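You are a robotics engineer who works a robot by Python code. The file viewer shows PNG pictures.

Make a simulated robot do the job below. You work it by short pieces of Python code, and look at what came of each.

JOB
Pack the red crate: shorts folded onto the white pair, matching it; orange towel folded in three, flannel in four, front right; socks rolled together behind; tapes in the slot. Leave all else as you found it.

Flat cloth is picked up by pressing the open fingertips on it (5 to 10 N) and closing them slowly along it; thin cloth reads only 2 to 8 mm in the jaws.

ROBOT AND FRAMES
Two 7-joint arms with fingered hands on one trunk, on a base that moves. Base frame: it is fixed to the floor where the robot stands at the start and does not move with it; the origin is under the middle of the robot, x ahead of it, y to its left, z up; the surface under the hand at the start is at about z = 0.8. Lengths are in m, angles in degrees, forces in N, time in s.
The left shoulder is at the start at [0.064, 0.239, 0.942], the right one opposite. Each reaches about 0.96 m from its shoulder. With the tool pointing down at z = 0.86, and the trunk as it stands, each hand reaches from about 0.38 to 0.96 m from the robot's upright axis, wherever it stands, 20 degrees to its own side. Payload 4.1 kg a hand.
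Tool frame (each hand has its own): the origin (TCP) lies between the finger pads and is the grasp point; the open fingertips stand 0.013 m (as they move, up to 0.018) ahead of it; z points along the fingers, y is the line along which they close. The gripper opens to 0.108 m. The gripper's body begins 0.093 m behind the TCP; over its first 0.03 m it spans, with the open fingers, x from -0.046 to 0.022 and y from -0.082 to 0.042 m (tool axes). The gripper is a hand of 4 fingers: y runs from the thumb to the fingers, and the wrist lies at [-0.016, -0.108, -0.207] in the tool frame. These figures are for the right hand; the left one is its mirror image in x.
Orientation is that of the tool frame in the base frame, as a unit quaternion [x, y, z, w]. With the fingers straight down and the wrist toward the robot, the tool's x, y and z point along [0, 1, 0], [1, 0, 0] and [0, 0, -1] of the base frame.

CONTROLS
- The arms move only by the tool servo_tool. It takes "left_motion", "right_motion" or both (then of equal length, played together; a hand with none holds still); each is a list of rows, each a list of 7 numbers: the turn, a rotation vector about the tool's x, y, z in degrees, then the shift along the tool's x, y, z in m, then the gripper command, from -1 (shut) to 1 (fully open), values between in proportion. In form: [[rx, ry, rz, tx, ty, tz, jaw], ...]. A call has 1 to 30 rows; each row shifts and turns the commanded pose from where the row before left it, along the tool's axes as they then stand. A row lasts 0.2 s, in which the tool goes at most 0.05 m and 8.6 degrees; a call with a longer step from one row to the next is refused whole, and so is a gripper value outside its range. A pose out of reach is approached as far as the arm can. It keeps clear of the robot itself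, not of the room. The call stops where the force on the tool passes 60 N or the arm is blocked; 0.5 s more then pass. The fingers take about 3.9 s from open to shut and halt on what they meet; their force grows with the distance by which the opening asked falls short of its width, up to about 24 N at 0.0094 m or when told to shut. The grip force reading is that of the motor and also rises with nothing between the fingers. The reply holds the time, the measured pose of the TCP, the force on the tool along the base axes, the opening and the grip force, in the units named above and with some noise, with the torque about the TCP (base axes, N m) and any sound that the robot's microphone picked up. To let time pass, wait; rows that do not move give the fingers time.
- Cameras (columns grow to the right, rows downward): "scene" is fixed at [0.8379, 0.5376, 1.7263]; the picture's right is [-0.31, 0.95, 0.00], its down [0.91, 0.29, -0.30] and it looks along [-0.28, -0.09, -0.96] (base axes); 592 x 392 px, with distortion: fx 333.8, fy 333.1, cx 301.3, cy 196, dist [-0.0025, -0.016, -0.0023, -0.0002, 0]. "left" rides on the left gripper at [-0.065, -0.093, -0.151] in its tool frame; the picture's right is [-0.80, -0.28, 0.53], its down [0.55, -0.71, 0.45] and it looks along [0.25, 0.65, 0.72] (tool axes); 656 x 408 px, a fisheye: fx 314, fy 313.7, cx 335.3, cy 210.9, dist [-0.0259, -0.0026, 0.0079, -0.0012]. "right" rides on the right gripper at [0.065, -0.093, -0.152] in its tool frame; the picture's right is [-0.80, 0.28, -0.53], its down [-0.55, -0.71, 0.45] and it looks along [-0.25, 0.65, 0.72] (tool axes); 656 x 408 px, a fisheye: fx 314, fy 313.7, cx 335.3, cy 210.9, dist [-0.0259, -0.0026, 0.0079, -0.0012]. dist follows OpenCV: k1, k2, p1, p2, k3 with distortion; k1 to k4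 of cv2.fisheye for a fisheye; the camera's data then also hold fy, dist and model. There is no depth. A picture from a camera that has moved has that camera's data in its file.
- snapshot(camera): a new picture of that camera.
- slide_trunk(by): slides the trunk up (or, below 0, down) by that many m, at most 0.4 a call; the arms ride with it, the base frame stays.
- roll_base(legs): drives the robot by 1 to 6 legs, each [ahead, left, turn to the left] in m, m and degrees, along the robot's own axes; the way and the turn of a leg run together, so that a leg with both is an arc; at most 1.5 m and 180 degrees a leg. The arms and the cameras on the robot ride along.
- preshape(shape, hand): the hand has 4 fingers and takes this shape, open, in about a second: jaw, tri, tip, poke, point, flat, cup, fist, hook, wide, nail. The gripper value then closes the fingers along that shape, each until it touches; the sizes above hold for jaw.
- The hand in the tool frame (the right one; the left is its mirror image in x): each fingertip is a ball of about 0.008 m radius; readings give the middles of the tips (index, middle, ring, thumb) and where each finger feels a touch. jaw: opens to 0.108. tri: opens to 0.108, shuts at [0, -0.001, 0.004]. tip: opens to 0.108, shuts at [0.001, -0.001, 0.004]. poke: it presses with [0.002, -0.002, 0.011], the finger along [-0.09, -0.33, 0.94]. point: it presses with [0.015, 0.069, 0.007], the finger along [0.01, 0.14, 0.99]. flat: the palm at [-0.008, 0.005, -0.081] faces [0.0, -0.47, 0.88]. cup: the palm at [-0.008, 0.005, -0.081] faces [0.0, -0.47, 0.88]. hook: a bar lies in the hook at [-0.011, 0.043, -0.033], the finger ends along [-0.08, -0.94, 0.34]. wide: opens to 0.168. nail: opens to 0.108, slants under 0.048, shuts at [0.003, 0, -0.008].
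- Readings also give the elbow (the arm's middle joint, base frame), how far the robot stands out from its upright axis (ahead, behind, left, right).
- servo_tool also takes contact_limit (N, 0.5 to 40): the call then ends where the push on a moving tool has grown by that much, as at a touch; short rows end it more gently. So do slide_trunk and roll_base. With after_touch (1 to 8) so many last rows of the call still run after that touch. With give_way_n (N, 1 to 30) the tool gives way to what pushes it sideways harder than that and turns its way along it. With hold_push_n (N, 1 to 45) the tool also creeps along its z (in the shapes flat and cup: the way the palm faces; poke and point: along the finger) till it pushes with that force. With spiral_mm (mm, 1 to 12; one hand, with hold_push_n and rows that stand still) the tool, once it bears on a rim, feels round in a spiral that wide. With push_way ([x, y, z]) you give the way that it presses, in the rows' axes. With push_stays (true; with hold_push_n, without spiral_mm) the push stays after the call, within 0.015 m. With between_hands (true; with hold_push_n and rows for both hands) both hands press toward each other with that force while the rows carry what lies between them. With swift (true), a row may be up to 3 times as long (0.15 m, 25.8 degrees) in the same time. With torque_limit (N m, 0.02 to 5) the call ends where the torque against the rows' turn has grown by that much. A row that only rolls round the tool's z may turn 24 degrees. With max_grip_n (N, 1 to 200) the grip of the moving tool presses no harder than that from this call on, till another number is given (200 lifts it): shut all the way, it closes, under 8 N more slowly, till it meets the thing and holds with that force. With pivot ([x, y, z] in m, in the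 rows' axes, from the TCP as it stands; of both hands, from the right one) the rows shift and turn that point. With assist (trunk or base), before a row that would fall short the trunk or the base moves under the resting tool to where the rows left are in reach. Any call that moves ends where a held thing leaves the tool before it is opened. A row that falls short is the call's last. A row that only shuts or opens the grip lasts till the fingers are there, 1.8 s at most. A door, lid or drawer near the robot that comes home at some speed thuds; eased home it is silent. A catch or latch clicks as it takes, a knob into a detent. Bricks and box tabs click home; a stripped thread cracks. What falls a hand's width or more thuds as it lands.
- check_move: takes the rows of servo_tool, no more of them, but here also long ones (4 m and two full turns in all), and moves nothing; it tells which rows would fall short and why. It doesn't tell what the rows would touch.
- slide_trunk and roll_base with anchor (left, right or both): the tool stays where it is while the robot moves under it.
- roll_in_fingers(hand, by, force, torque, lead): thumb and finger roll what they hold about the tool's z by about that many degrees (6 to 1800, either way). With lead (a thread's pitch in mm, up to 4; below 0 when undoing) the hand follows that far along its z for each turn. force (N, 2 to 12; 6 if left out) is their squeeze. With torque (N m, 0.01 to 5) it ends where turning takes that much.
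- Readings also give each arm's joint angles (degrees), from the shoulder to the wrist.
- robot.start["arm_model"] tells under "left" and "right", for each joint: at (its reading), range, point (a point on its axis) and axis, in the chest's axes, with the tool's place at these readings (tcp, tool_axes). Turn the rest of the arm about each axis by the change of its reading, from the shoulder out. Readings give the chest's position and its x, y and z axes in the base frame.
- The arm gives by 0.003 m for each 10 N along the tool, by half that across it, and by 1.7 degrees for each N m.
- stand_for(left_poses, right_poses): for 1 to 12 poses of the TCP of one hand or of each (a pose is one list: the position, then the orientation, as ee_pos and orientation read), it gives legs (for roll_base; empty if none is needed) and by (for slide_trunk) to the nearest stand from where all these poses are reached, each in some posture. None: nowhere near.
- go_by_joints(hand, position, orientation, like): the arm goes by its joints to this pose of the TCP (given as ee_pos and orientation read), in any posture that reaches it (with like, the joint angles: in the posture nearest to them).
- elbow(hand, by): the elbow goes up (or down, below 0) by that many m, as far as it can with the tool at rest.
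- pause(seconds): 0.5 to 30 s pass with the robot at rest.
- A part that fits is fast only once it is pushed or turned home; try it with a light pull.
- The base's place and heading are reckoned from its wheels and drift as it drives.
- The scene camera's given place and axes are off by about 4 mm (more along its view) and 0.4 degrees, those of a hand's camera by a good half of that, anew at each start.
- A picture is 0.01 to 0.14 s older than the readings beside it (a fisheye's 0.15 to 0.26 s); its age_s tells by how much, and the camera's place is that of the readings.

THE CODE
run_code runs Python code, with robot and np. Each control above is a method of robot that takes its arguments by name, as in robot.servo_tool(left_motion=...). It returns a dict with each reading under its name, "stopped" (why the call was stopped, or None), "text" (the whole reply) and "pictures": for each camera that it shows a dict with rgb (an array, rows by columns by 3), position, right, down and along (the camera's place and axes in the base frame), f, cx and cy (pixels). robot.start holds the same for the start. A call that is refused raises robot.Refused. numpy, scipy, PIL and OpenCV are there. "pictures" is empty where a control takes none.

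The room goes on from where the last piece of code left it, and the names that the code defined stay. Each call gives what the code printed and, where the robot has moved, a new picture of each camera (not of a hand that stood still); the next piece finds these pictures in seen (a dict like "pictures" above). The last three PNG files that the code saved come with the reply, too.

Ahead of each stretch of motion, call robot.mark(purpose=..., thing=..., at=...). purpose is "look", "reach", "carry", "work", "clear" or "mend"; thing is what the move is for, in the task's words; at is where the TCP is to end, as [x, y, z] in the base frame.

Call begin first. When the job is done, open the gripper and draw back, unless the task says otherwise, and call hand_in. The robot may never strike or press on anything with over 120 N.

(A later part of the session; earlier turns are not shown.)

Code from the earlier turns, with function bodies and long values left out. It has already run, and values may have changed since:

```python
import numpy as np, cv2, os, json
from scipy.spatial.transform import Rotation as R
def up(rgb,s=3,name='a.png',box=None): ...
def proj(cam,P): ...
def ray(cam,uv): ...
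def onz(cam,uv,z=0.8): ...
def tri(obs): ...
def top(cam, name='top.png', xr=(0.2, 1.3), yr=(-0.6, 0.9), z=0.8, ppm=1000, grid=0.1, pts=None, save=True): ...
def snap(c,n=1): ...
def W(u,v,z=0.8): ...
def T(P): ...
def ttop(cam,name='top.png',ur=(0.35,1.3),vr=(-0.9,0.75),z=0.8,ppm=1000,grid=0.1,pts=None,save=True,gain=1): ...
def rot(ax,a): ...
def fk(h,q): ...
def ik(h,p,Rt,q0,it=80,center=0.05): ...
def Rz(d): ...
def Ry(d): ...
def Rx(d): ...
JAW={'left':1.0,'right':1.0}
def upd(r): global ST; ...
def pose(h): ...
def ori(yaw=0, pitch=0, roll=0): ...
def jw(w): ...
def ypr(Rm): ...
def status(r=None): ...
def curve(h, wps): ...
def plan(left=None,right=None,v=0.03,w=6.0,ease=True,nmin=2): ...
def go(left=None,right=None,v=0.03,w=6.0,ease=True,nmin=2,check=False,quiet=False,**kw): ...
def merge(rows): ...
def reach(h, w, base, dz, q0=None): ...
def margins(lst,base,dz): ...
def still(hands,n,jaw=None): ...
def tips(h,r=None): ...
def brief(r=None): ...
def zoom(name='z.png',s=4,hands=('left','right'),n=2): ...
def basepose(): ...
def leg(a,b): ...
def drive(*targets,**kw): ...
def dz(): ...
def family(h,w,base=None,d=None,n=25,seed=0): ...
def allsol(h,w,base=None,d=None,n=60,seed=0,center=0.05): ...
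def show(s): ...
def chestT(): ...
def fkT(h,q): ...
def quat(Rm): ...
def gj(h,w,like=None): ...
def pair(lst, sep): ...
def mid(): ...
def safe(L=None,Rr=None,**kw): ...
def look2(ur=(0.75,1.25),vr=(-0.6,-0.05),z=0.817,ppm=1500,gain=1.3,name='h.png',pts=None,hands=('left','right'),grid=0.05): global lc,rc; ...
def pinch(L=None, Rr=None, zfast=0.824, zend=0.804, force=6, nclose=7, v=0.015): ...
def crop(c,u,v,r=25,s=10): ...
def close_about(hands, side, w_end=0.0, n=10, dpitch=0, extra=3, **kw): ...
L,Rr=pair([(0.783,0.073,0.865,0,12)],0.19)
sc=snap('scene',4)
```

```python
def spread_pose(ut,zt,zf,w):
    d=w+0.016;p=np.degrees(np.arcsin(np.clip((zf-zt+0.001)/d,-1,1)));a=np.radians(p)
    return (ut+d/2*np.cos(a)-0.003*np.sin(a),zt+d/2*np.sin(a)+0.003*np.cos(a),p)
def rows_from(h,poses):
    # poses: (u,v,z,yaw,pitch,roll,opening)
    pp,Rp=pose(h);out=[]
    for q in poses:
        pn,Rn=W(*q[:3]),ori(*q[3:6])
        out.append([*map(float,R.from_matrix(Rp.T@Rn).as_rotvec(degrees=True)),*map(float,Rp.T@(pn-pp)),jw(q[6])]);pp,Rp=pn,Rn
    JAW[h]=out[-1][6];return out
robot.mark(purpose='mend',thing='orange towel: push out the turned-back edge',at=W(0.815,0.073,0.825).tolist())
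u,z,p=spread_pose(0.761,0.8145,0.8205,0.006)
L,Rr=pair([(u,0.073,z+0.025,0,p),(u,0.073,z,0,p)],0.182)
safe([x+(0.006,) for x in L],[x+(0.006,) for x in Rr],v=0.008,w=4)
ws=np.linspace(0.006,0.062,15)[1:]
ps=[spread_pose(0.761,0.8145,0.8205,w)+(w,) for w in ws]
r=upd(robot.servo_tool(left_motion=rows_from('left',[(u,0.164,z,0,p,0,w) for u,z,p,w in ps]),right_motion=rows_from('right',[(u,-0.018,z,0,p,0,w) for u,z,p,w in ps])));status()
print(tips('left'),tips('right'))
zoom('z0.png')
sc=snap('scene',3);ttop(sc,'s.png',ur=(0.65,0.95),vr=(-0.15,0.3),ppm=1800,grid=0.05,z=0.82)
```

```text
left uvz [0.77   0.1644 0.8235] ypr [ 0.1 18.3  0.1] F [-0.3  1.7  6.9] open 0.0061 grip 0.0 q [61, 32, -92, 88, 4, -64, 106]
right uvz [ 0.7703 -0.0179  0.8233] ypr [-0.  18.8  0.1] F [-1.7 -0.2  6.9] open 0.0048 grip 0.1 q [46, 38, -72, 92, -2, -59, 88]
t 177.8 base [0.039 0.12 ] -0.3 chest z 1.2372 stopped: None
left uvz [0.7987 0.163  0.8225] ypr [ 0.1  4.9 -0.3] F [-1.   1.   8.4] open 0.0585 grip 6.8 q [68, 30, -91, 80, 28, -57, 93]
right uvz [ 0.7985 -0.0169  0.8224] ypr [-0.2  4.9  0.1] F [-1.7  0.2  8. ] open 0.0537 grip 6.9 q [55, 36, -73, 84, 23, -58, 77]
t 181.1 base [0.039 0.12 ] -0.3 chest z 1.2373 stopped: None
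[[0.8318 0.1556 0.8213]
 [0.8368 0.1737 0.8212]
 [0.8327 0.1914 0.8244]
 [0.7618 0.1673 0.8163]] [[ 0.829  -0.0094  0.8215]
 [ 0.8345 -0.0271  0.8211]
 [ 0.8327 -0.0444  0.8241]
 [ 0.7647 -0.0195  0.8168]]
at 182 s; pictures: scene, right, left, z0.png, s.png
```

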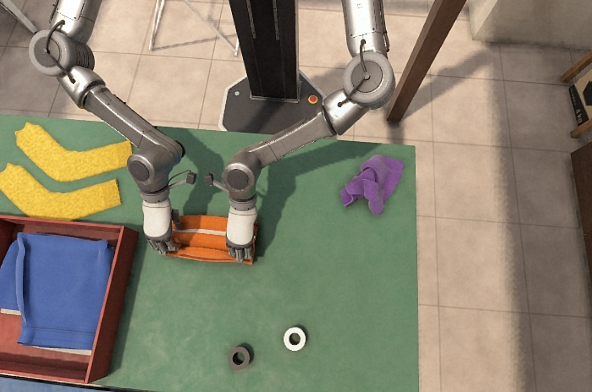

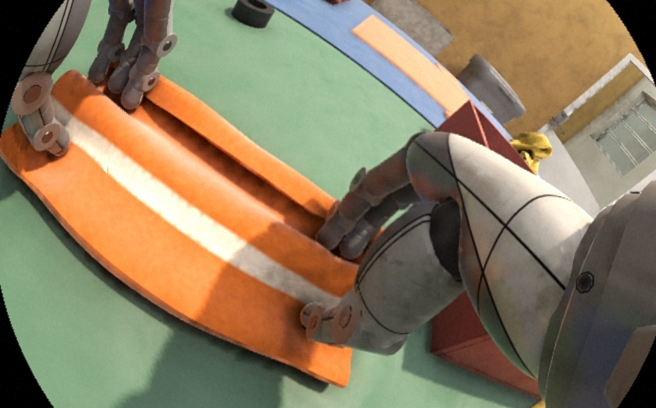

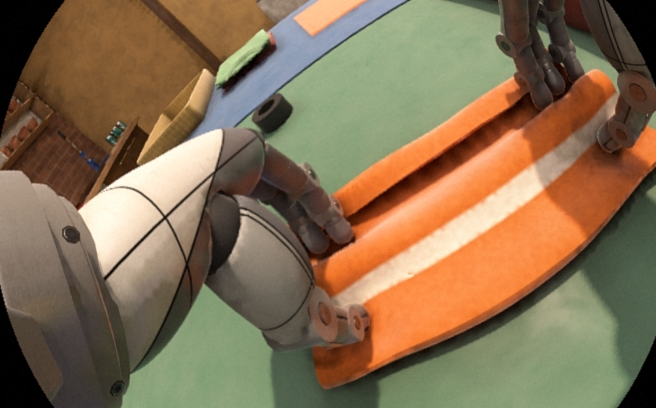

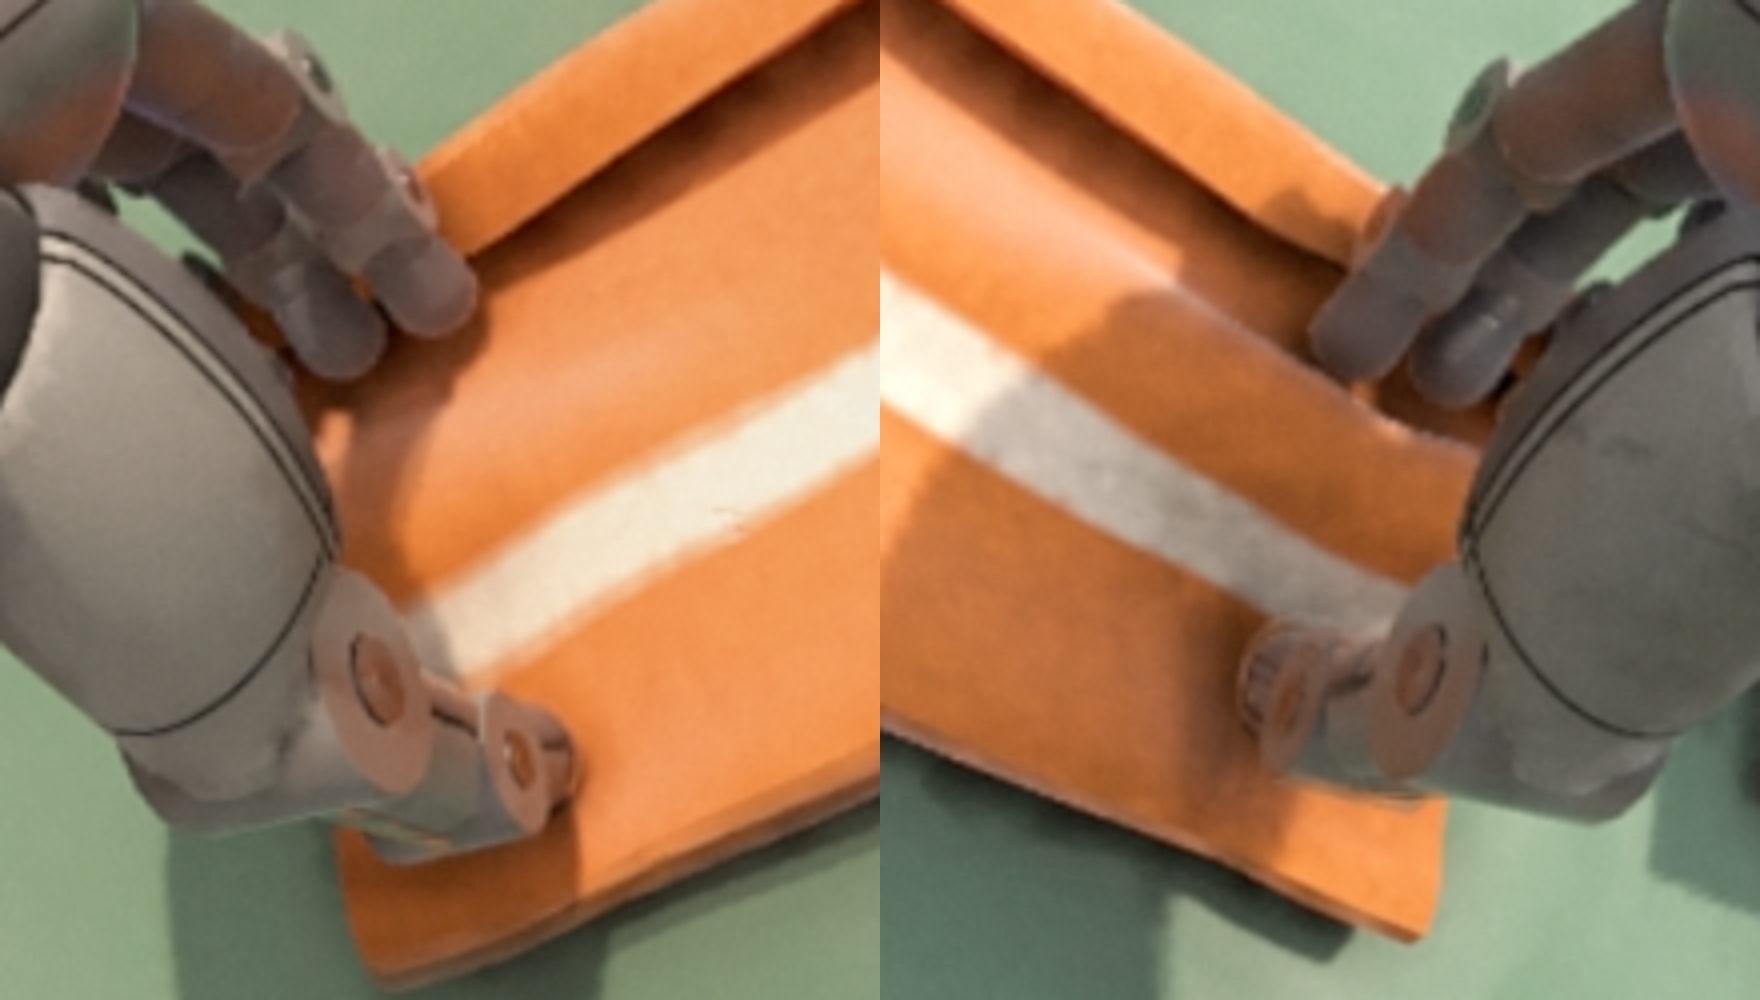

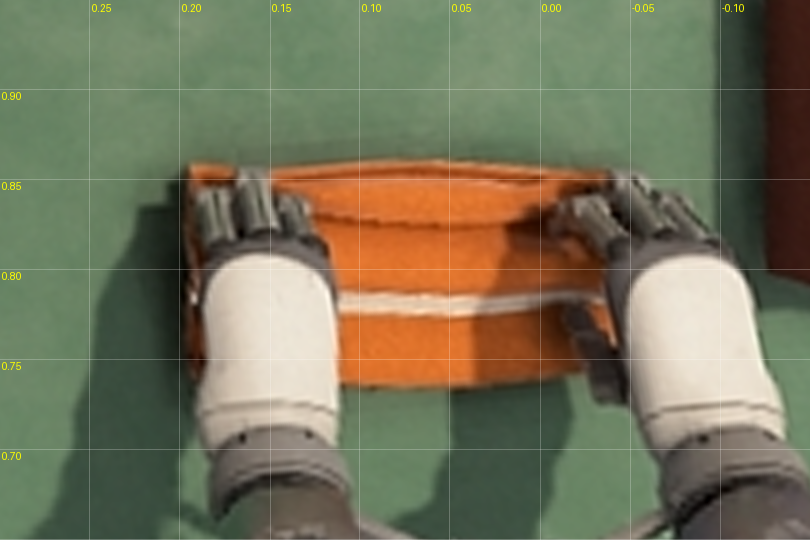

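```python
ws=np.linspace(0.062,0.107,12)[1:]
ps=[spread_pose(0.762,0.817,0.823+0.004*i/10,w)+(w,) for i,w in enumerate(ws)]
r=upd(robot.servo_tool(left_motion=rows_from('left',[(u,0.164,z,0,p,0,w) for u,z,p,w in ps]),right_motion=rows_from('right',[(u,-0.018,z,0,p,0,w) for u,z,p,w in ps])));status()
print(tips('left'),tips('right'))
sc=snap('scene',3);ttop(sc,'s0.png',ur=(0.65,0.95),vr=(-0.15,0.3),ppm=1800,grid=0.05,z=0.815)
L,Rr=pair([(0.828,0.073,0.84,0,4),(0.84,0.073,0.875,0,0)],0.186)
safe([L[0]+(0.107,),L[1]+(0.08,)],[Rr[0]+(0.107,),Rr[1]+(0.08,)],v=0.01)
sc=snap('scene',3);ttop(sc,'s.png',ur=(0.65,0.95),vr=(-0.15,0.3),ppm=1800,grid=0.05,z=0.815)
look2(ur=(0.7,0.96),vr=(-0.1,0.25),z=0.812,ppm=2400,gain=1,grid=0.02)
```

```text
left uvz [0.8237 0.1636 0.8225] ypr [0.1 5.  0.2] F [ 2.1 -1.4  3. ] open 0.1034 grip 0.1 q [68, 28, -91, 75, 30, -54, 90]
right uvz [ 0.8239 -0.0178  0.8222] ypr [-0.3  4.9  0.3] F [ 0.5 -0.3  2.7] open 0.1 grip 0.1 q [56, 34, -73, 78, 25, -56, 74]
t 184.5 base [0.039 0.12 ] -0.3 chest z 1.2371 stopped: None
[[0.8838 0.155  0.8231]
 [0.885  0.1741 0.8236]
 [0.8846 0.1906 0.8278]
 [0.7558 0.1719 0.8171]] [[ 0.8836 -0.0086  0.8239]
 [ 0.8838 -0.0274  0.8234]
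 [ 0.8846 -0.0462  0.8272]
 [ 0.7559 -0.025   0.8166]]
left uvz [0.8386 0.1675 0.8738] ypr [-0.2  0.7  0.2] F [1.2 0.1 0.8] open 0.0806 grip 0.1 q [74, 29, -90, 75, 43, -56, 82]
right uvz [ 0.8399 -0.0208  0.8745] ypr [ 0.3  0.5 -0.5] F [-0.1  0.3 -0.2] open 0.0813 grip 0.0 q [63, 35, -72, 78, 38, -60, 67]
t 188.0 base [0.039 0.12 ] -0.3 chest z 1.2371 stopped: None
at 188 s; pictures: scene, right, left, s0.png, s.png, h.png
```

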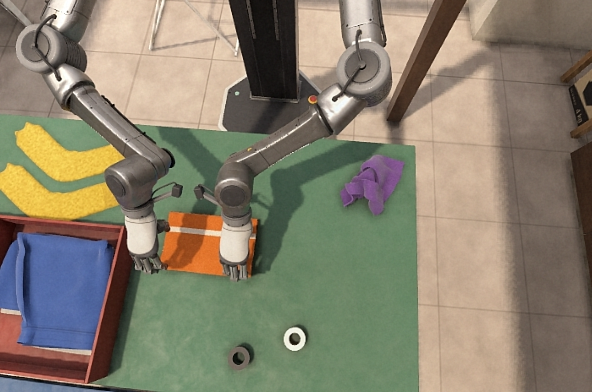

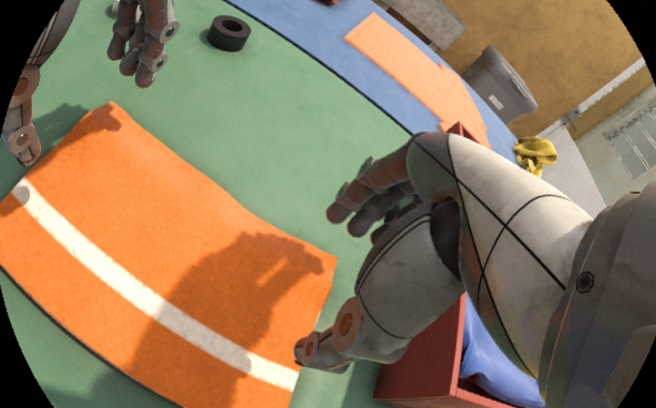

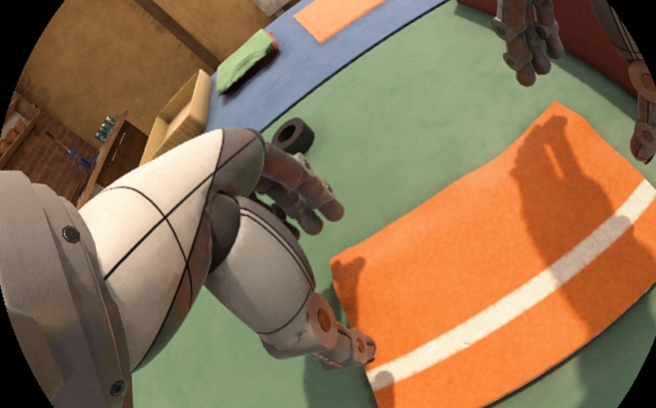

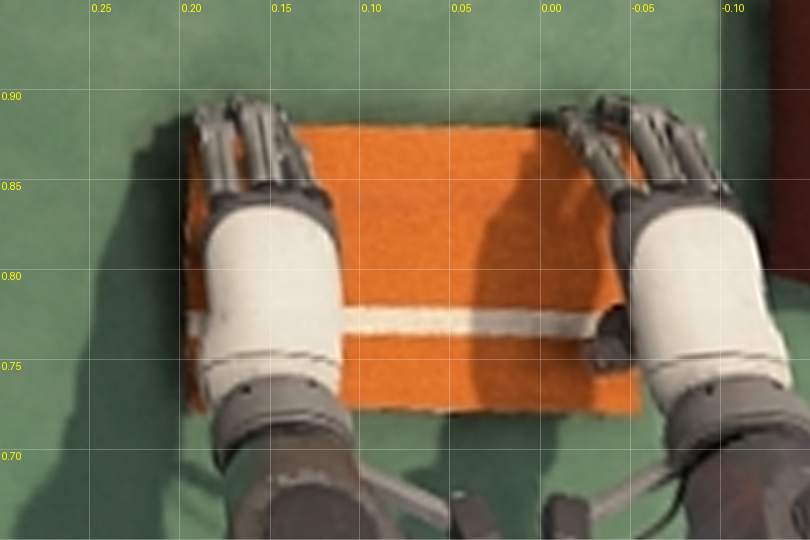

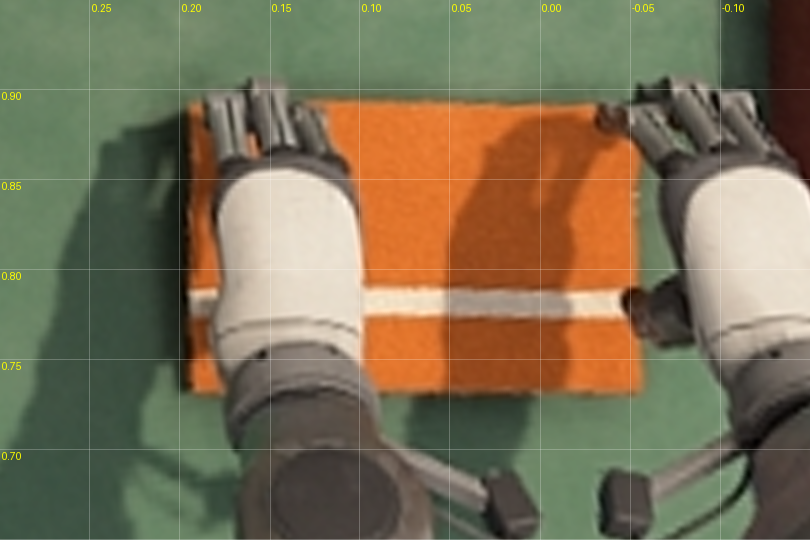

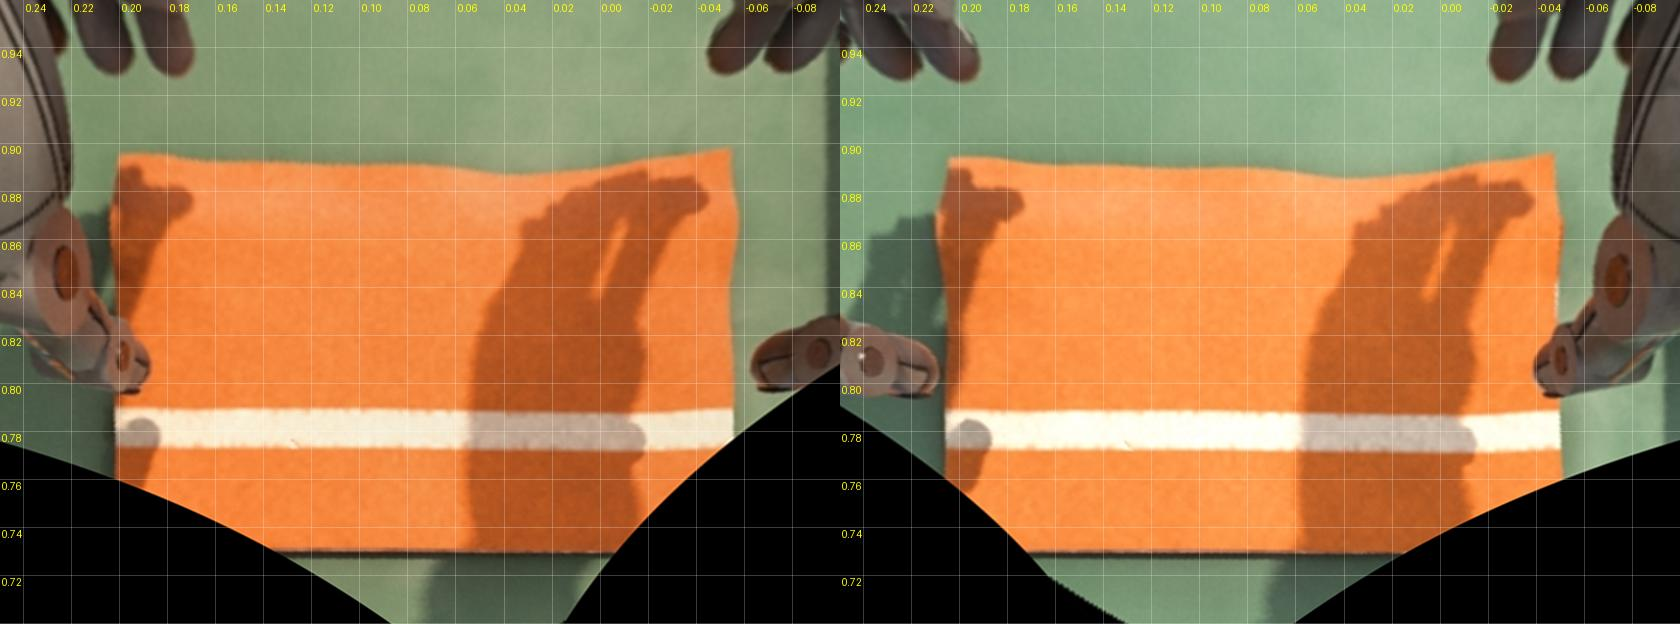

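```python
robot.mark(purpose='mend',thing='orange towel: even out the thirds',at=W(0.858,0.075,0.833).tolist())
L,Rr=pair([(0.886,0.075,0.84,0,-6)],0.19)
safe([x+(0.02,) for x in L],[x+(0.02,) for x in Rr],v=0.012,quiet=True)
pinch((0.886,0.170,0,-6,0),(0.886,-0.020,0,-6,0),zfast=0.826,force=5,nclose=4)
L,Rr=pair([(0.878,0.075,0.85,0,-6),(0.845,0.075,0.90,0,-5)],0.19)
safe(L,Rr,v=0.012);brief()
sc=snap('scene',3);ttop(sc,'s.png',ur=(0.65,0.95),vr=(-0.15,0.3),ppm=1800,grid=0.05,z=0.815)
```

```text
left tips [[0.903, 0.161, 0.8093], [0.9028, 0.18, 0.8106], [0.9037, 0.1971, 0.8146], [0.8669, 0.1715, 0.8139]]
right tips [[0.9022, -0.0106, 0.8103], [0.9039, -0.0307, 0.8106], [0.9047, -0.0484, 0.8149], [0.8675, -0.0213, 0.8161]]
   left_mean force: [1.93, 0.96, 3.5]
   right_mean force: [-0.58, -0.36, 4.75]
left uvz [0.8857 0.1701 0.8148] ypr [-0.2 -6.   0.2] F [2.8 0.5 1.2] open 0.0109 grip 12.4 q [74, 14, -88, 41, 62, -47, 57]
right uvz [ 0.886  -0.0204  0.8152] ypr [ 0.1 -6.  -0.1] F [0.3 0.5 2.6] open 0.0092 grip 15.6 q [66, 22, -73, 48, 52, -51, 50]
t 196.0 base [0.039 0.12 ] -0.3 chest z 1.237 stopped: stopped in row 2 (right hand): the held thing left the tool; the commanded pose is now the measured one
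   left_mean force: [1.21, 1.37, 5.52]
   right_mean force: [-0.63, -0.33, 2.72]
left uvz [0.844  0.1701 0.9015] ypr [-0.2 -5.1 -0.2] F [ 3.5  1.7 -0.9] open 0.0 grip 2.7 q [77, 29, -86, 72, 55, -58, 72]
right uvz [ 0.8439 -0.02    0.9001] ypr [ 0.  -5.1  0. ] F [-1.4 -1.5  0.6] open 0.0 grip 2.8 q [67, 34, -70, 75, 48, -64, 60]
t 199.3 base [0.039 0.12 ] -0.3 chest z 1.2369 stopped: None
at 200 s; pictures: scene, right, left, s.png
```

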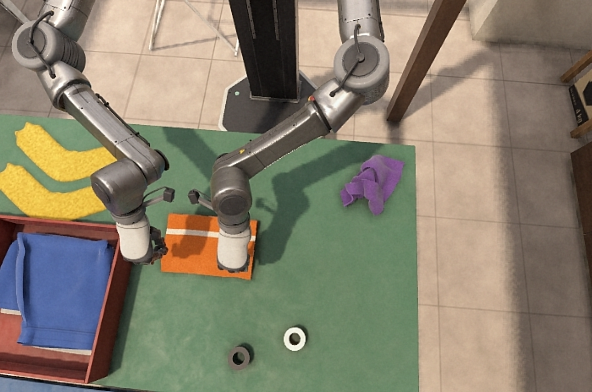

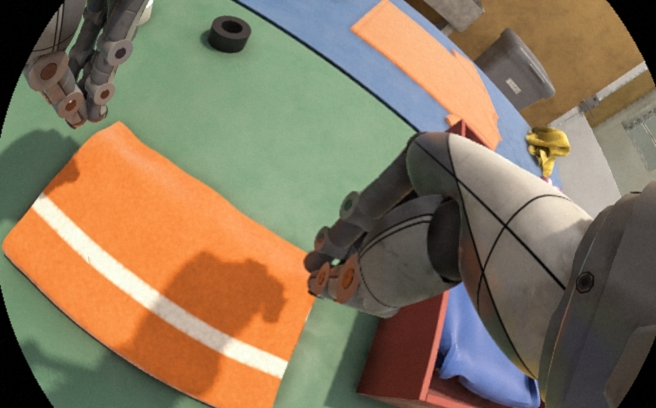

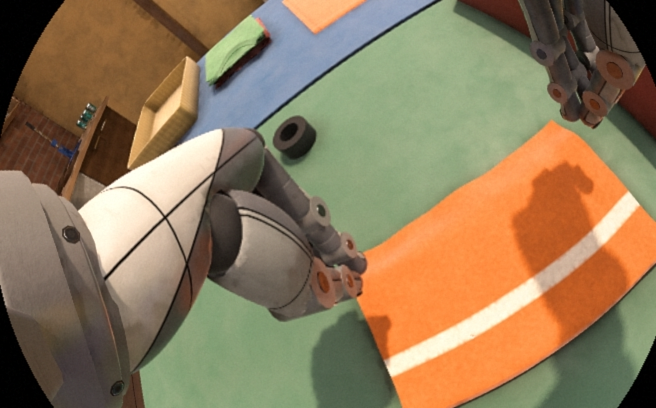

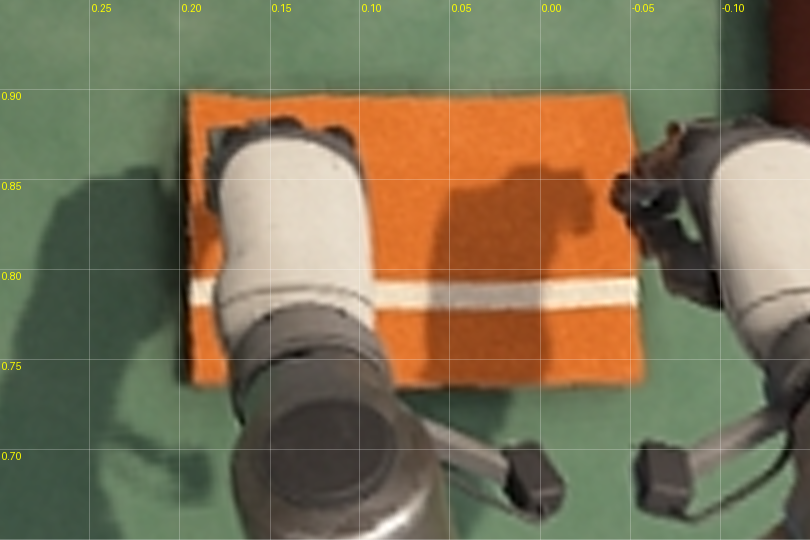

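```python
r=upd(robot.roll_base(legs=[[0.19,0,0]],anchor='both'));status()
def scoop_pose(uf,zf,p,w):
    a=np.radians(p);d=w/2+0.008
    return (uf-d*np.cos(a)-0.004*np.sin(a),zf-d*np.sin(a)+0.004*np.cos(a))
u1,z1=scoop_pose(0.922,0.835,-35,0.04);u2,z2=scoop_pose(0.918,0.8115,-35,0.04)
L,Rr=pair([(u1,0.075,z1+0.02,0,-30),(u2,0.075,z2+0.002,0,-35)],0.19)
safe([x+(0.04,) for x in L],[x+(0.04,) for x in Rr],v=0.012,w=5);brief()
print(tips('left'),tips('right'))
look2(ur=(0.7,0.96),vr=(-0.1,0.25),z=0.812,ppm=2400,gain=1,grid=0.02,pts=np.r_[tips('left'),tips('right')])
```

```text
left uvz [0.8424 0.1704 0.9015] ypr [-0.2 -5.1 -0.2] F [ 2.8 -1.5 -0.8] open 0.0 grip 3.1 q [71, 42, -87, 115, 39, -77, 98]
right uvz [ 0.8424 -0.0193  0.9003] ypr [ 0.1 -5.2 -0.1] F [-0.7  0.6  1. ] open 0.0 grip 3.6 q [55, 48, -70, 118, 35, -81, 82]
t 206.5 base [0.228 0.118] -0.4 chest z 1.2379 stopped: None
left uvz [0.8978 0.1697 0.8326] ypr [  0.2 -34.9  -0. ] F [ 2.1 -1.5  0.2] open 0.0381 grip 0.0 q [73, 28, -83, 74, 79, -73, 63]
right uvz [ 0.8989 -0.0203  0.8326] ypr [  0.2 -34.9  -0. ] F [0.2 1.1 2.1] open 0.036 grip 0.0 q [63, 34, -68, 78, 70, -81, 54]
t 209.8 base [0.228 0.118] -0.4 chest z 1.2379 stopped: None
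[[0.9163 0.161  0.8128]
 [0.9188 0.1792 0.8128]
 [0.9206 0.1956 0.8165]
 [0.8733 0.1716 0.846 ]] [[ 0.9185 -0.0121  0.8131]
 [ 0.9192 -0.0301  0.8144]
 [ 0.922  -0.0474  0.8161]
 [ 0.8739 -0.0219  0.8463]]
at 210 s; pictures: scene, right, left, h.png
```

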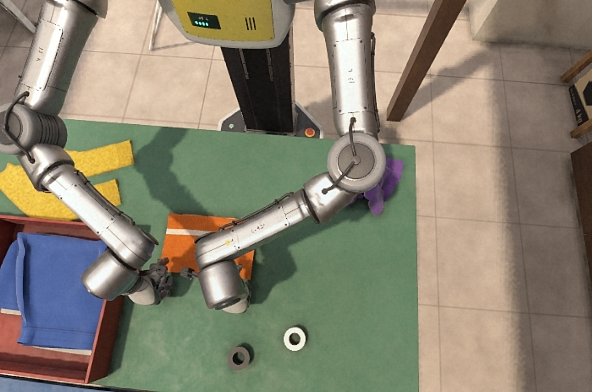

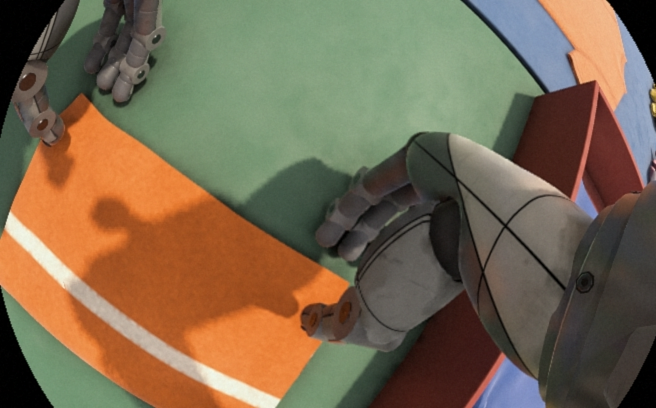

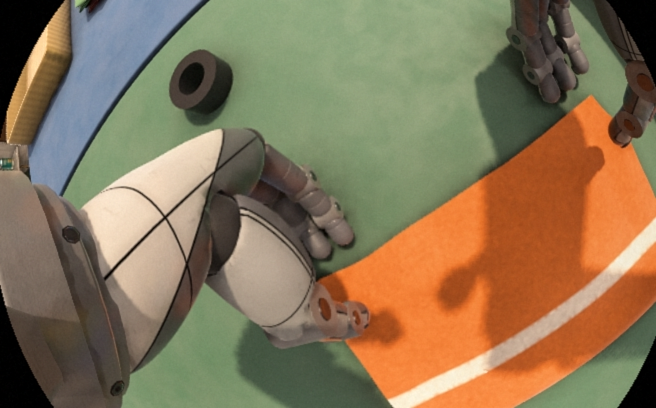

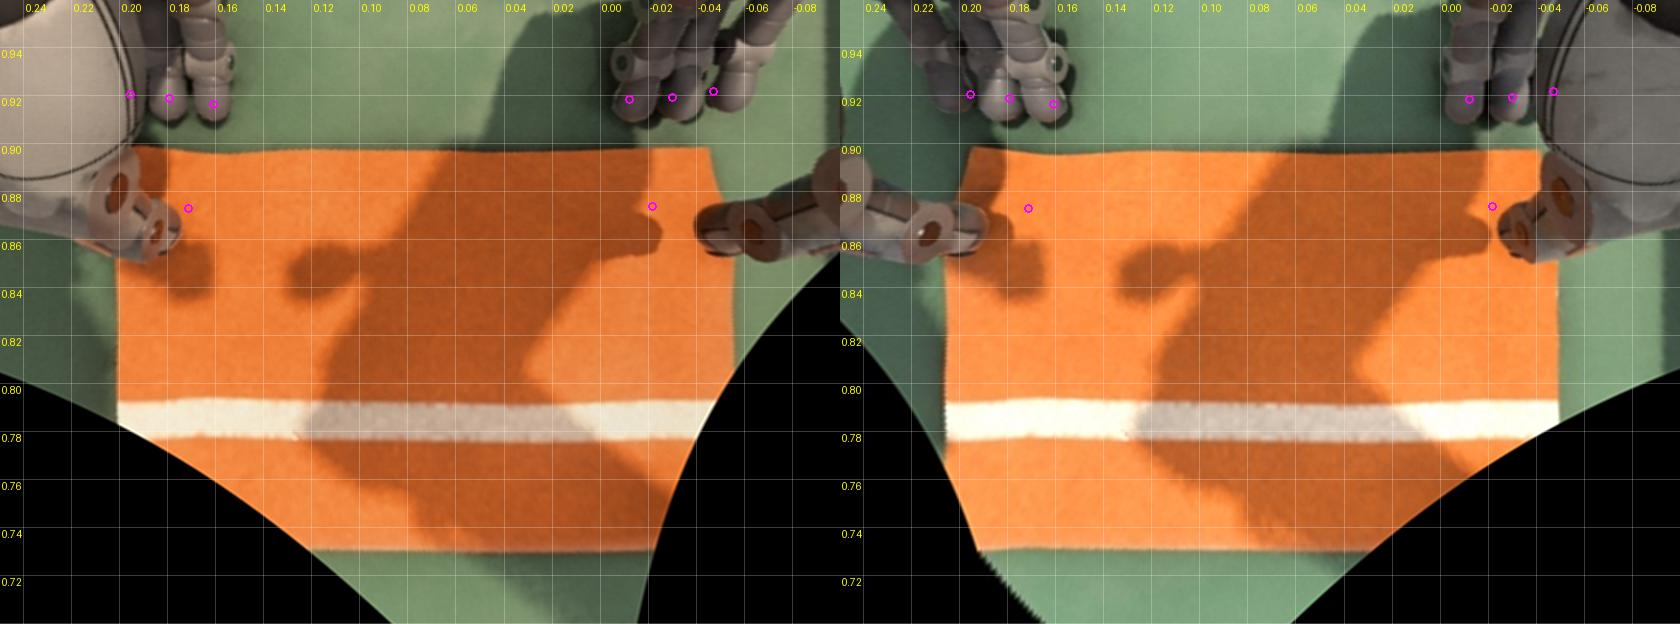

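```python
def shut(hs,force=6,n=2):
    rows={h+'_motion':[[0,0,0,0,0,0,-1.0]]*n for h in hs}
    for h in hs: JAW[h]=-1.0
    r=upd(robot.servo_tool(**rows,**({'hold_push_n':force} if force else {})));status();brief();return r
def press(L=None,Rr=None,zend=0.804,force=6):
    f=lambda g,z:None if g is None else [(g[0],g[1],z,g[2],g[3],g[4])]
    hs=[h for h,g in (('left',L),('right',Rr)) if g is not None]
    go(f(L,zend),f(Rr,zend),v=0.0025,ease=False,contact_limit=5,quiet=True)
    upd(robot.servo_tool(**still(hs,3),hold_push_n=force))
    for h in hs: print(h,'tips',tips(h).tolist())
    brief();return hs
L,Rr=pair([(0.884,0.076,0.824,0,-10)],0.19)
safe([x+(0.032,) for x in L],[x+(0.032,) for x in Rr],v=0.008,w=6,quiet=True)
hs=press((0.883,0.171,0,-10,0),(0.883,-0.019,0,-10,0),force=6)
shut(hs,6)
zoom('z0.png')
```

```text
left tips [[0.9056, 0.1624, 0.8086], [0.907, 0.1813, 0.8088], [0.9076, 0.1978, 0.8121], [0.8599, 0.1733, 0.8181]]
right tips [[0.9066, -0.01, 0.8083], [0.9061, -0.0289, 0.8086], [0.907, -0.0471, 0.8127], [0.8585, -0.0198, 0.8179]]
   left_mean force: [1.59, -0.22, 3.99]
   left_touch: [[-0.0092, 0.0237, 0.0133], -, -, -]
   right_mean force: [0.24, -0.88, 4.82]
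   right_touch: [[0.0082, 0.0244, 0.0133], -, -, -]
left uvz [0.8828 0.1713 0.8164] ypr [ -0.1 -10.2  -0.1] F [ 1.1 -0.6  5.7] open 0.0 grip 23.8 q [67, 36, -90, 97, 42, -66, 90]
right uvz [ 0.883  -0.0184  0.8165] ypr [ -0.3 -10.1   0.1] F [-0.2  1.3  6. ] open 0.0 grip 23.9 q [53, 42, -72, 100, 37, -71, 76]
t 216.8 base [0.228 0.118] -0.4 chest z 1.2378 stopped: None
   left_mean force: [1.21, -0.12, 5.28]
   right_mean force: [-0.75, 0.84, 5.66]
at 217 s; pictures: scene, right, left, z0.png
```

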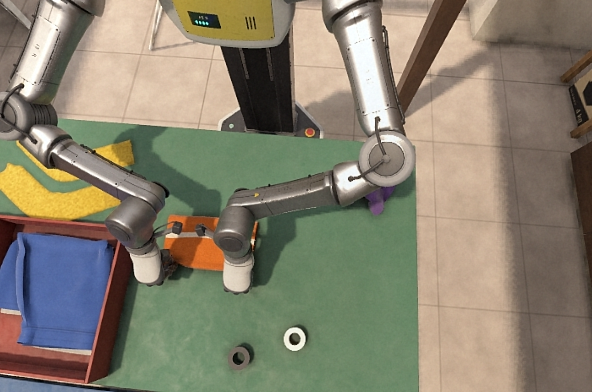

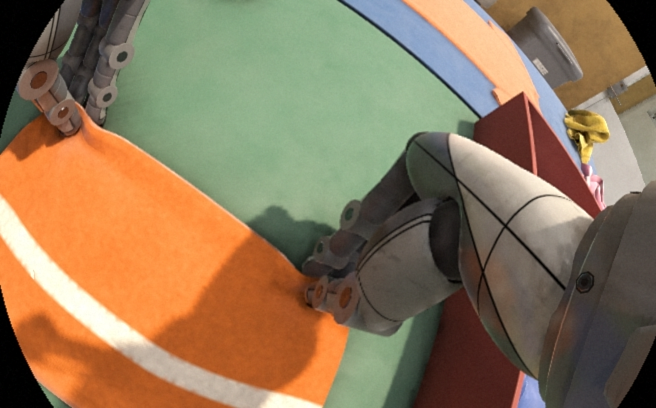

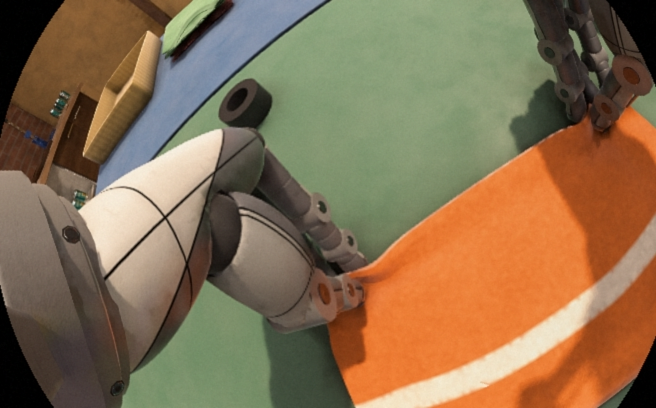

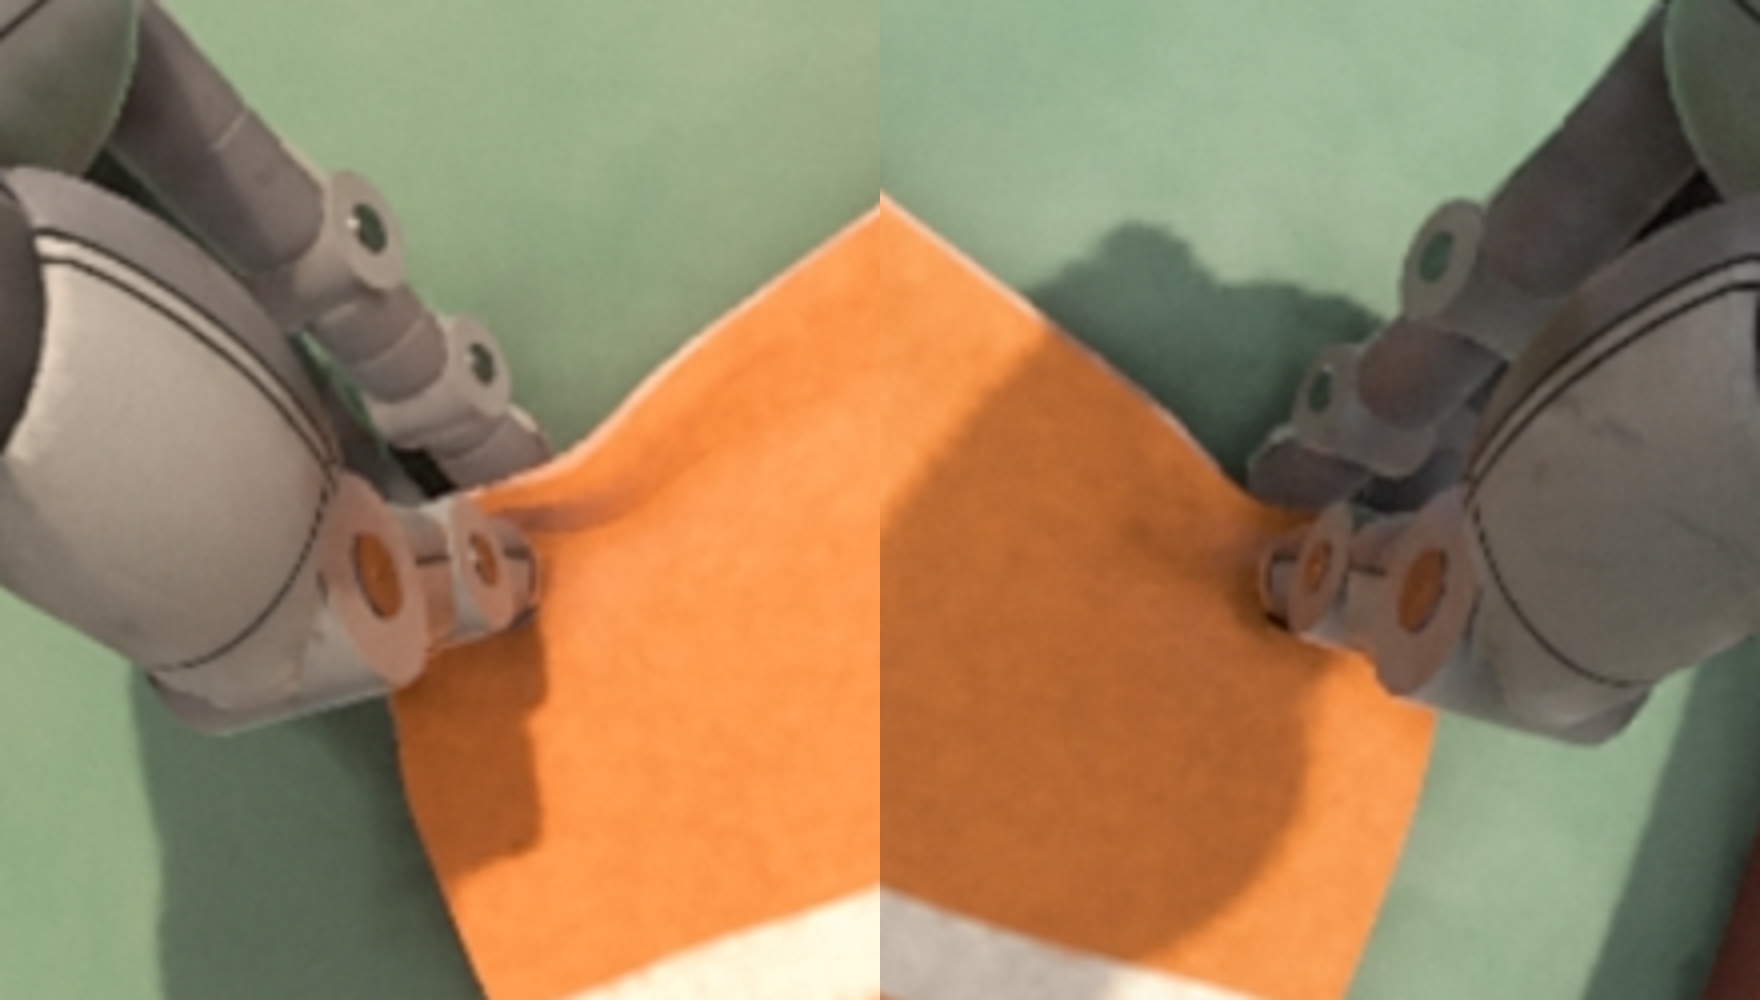

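```python
L,Rr=pair([(0.875,0.076,0.85,0,-10),(0.84,0.076,0.90,0,-10),(0.79,0.076,0.93,0,-8),(0.75,0.076,0.932,0,-8)],0.19)
safe(L,Rr,v=0.014);brief()
sc=snap('scene',3);ttop(sc,'s.png',ur=(0.65,0.95),vr=(-0.15,0.3),ppm=1800,grid=0.05,z=0.812)
look2(ur=(0.68,0.96),vr=(-0.1,0.25),z=0.812,ppm=2200,gain=1,grid=0.02)
```

```text
left uvz [0.7497 0.1702 0.9289] ypr [ 0.1 -8.1  0. ] F [ 2.4 -2.2 -0.2] open 0.0 grip 23.9 q [71, 45, -87, 132, 42, -88, 106]
right uvz [ 0.7496 -0.0196  0.9291] ypr [ 0.2 -7.9 -0.2] F [-0.5 -0.4  2.1] open 0.0 grip 23.9 q [53, 52, -69, 136, 37, -92, 90]
t 220.5 base [0.228 0.118] -0.4 chest z 1.2377 stopped: None
at 221 s; pictures: scene, right, left, s.png, h.png
```

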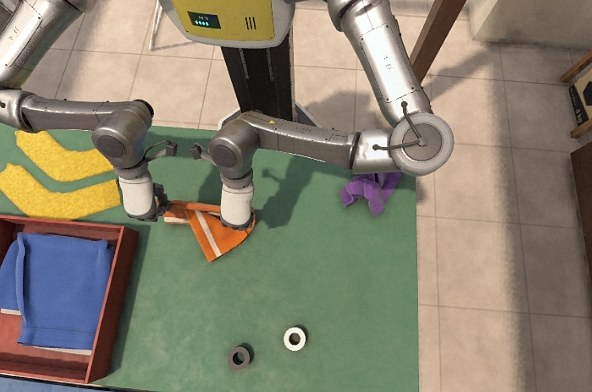

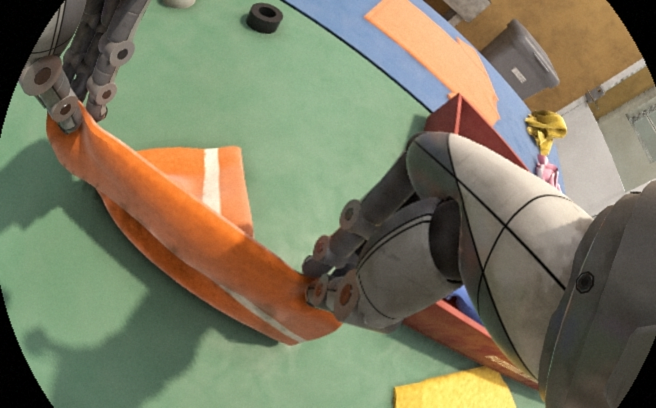

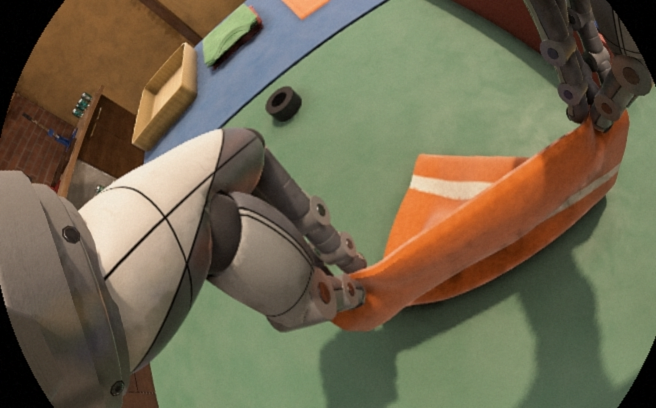

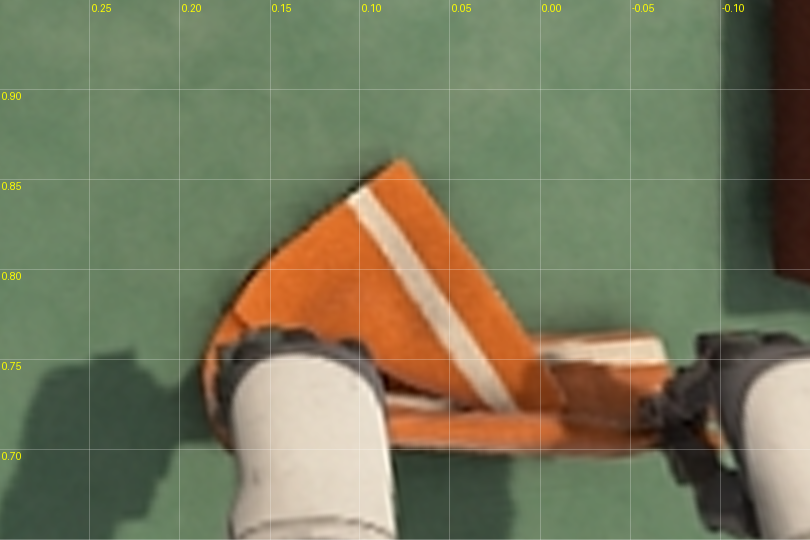

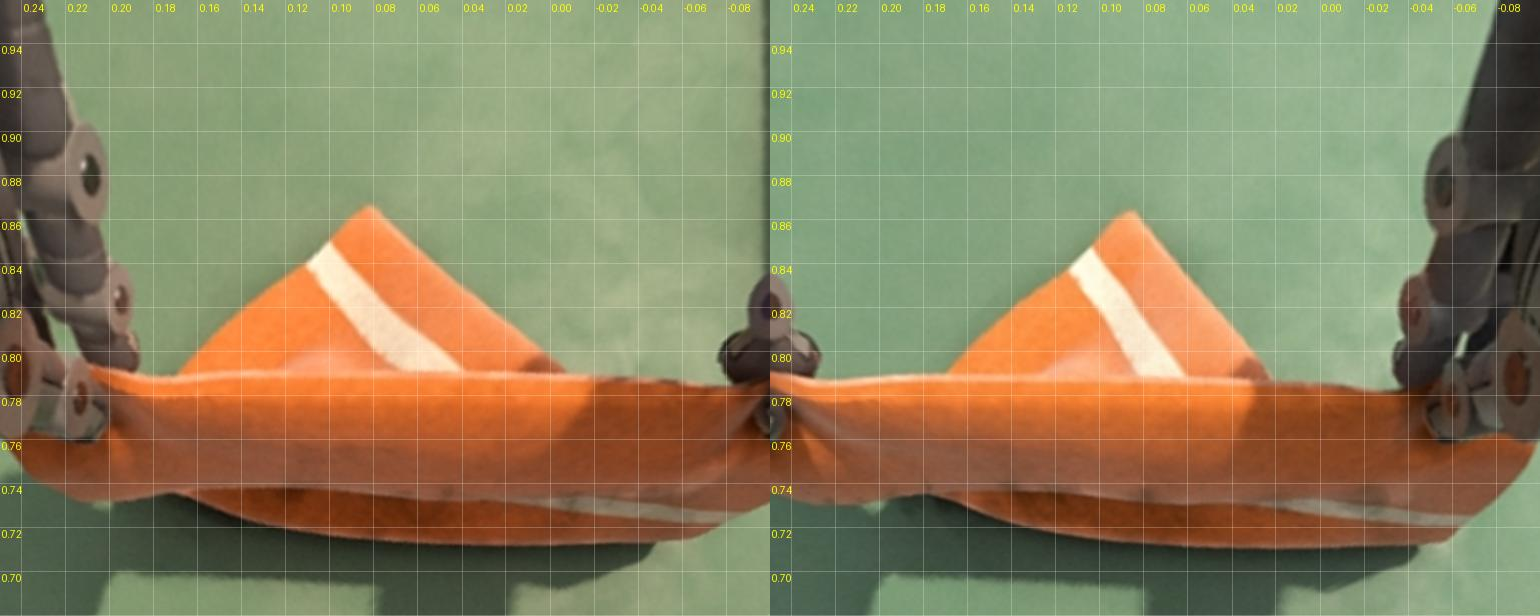

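```python
robot.mark(purpose='mend',thing='orange towel: lay the packet back',at=W(0.88,0.076,0.83).tolist())
L,Rr=pair([(0.79,0.076,0.925,0,-8),(0.84,0.076,0.895,0,-10),(0.875,0.076,0.855,0,-12),(0.89,0.076,0.835,0,-14)],0.19)
safe(L,Rr,v=0.012);brief()
sc=snap('scene',3);ttop(sc,'s.png',ur=(0.65,0.95),vr=(-0.15,0.3),ppm=1800,grid=0.05,z=0.812)
look2(ur=(0.68,0.96),vr=(-0.1,0.25),z=0.812,ppm=2200,gain=1,grid=0.02)
```

```text
left uvz [0.8894 0.1712 0.8356] ypr [ -0.1 -13.8   0.2] F [ 2.7 -2.2  1. ] open 0.0 grip 24.0 q [70, 36, -88, 96, 49, -67, 86]
right uvz [ 0.8901 -0.0184  0.8352] ypr [ -0.1 -14.2  -0.1] F [-0.2  0.5  2.3] open 0.0 grip 23.8 q [56, 41, -70, 99, 44, -74, 72]
t 224.8 base [0.228 0.118] -0.4 chest z 1.2371 stopped: None
at 225 s; pictures: scene, right, left, s.png, h.png
```

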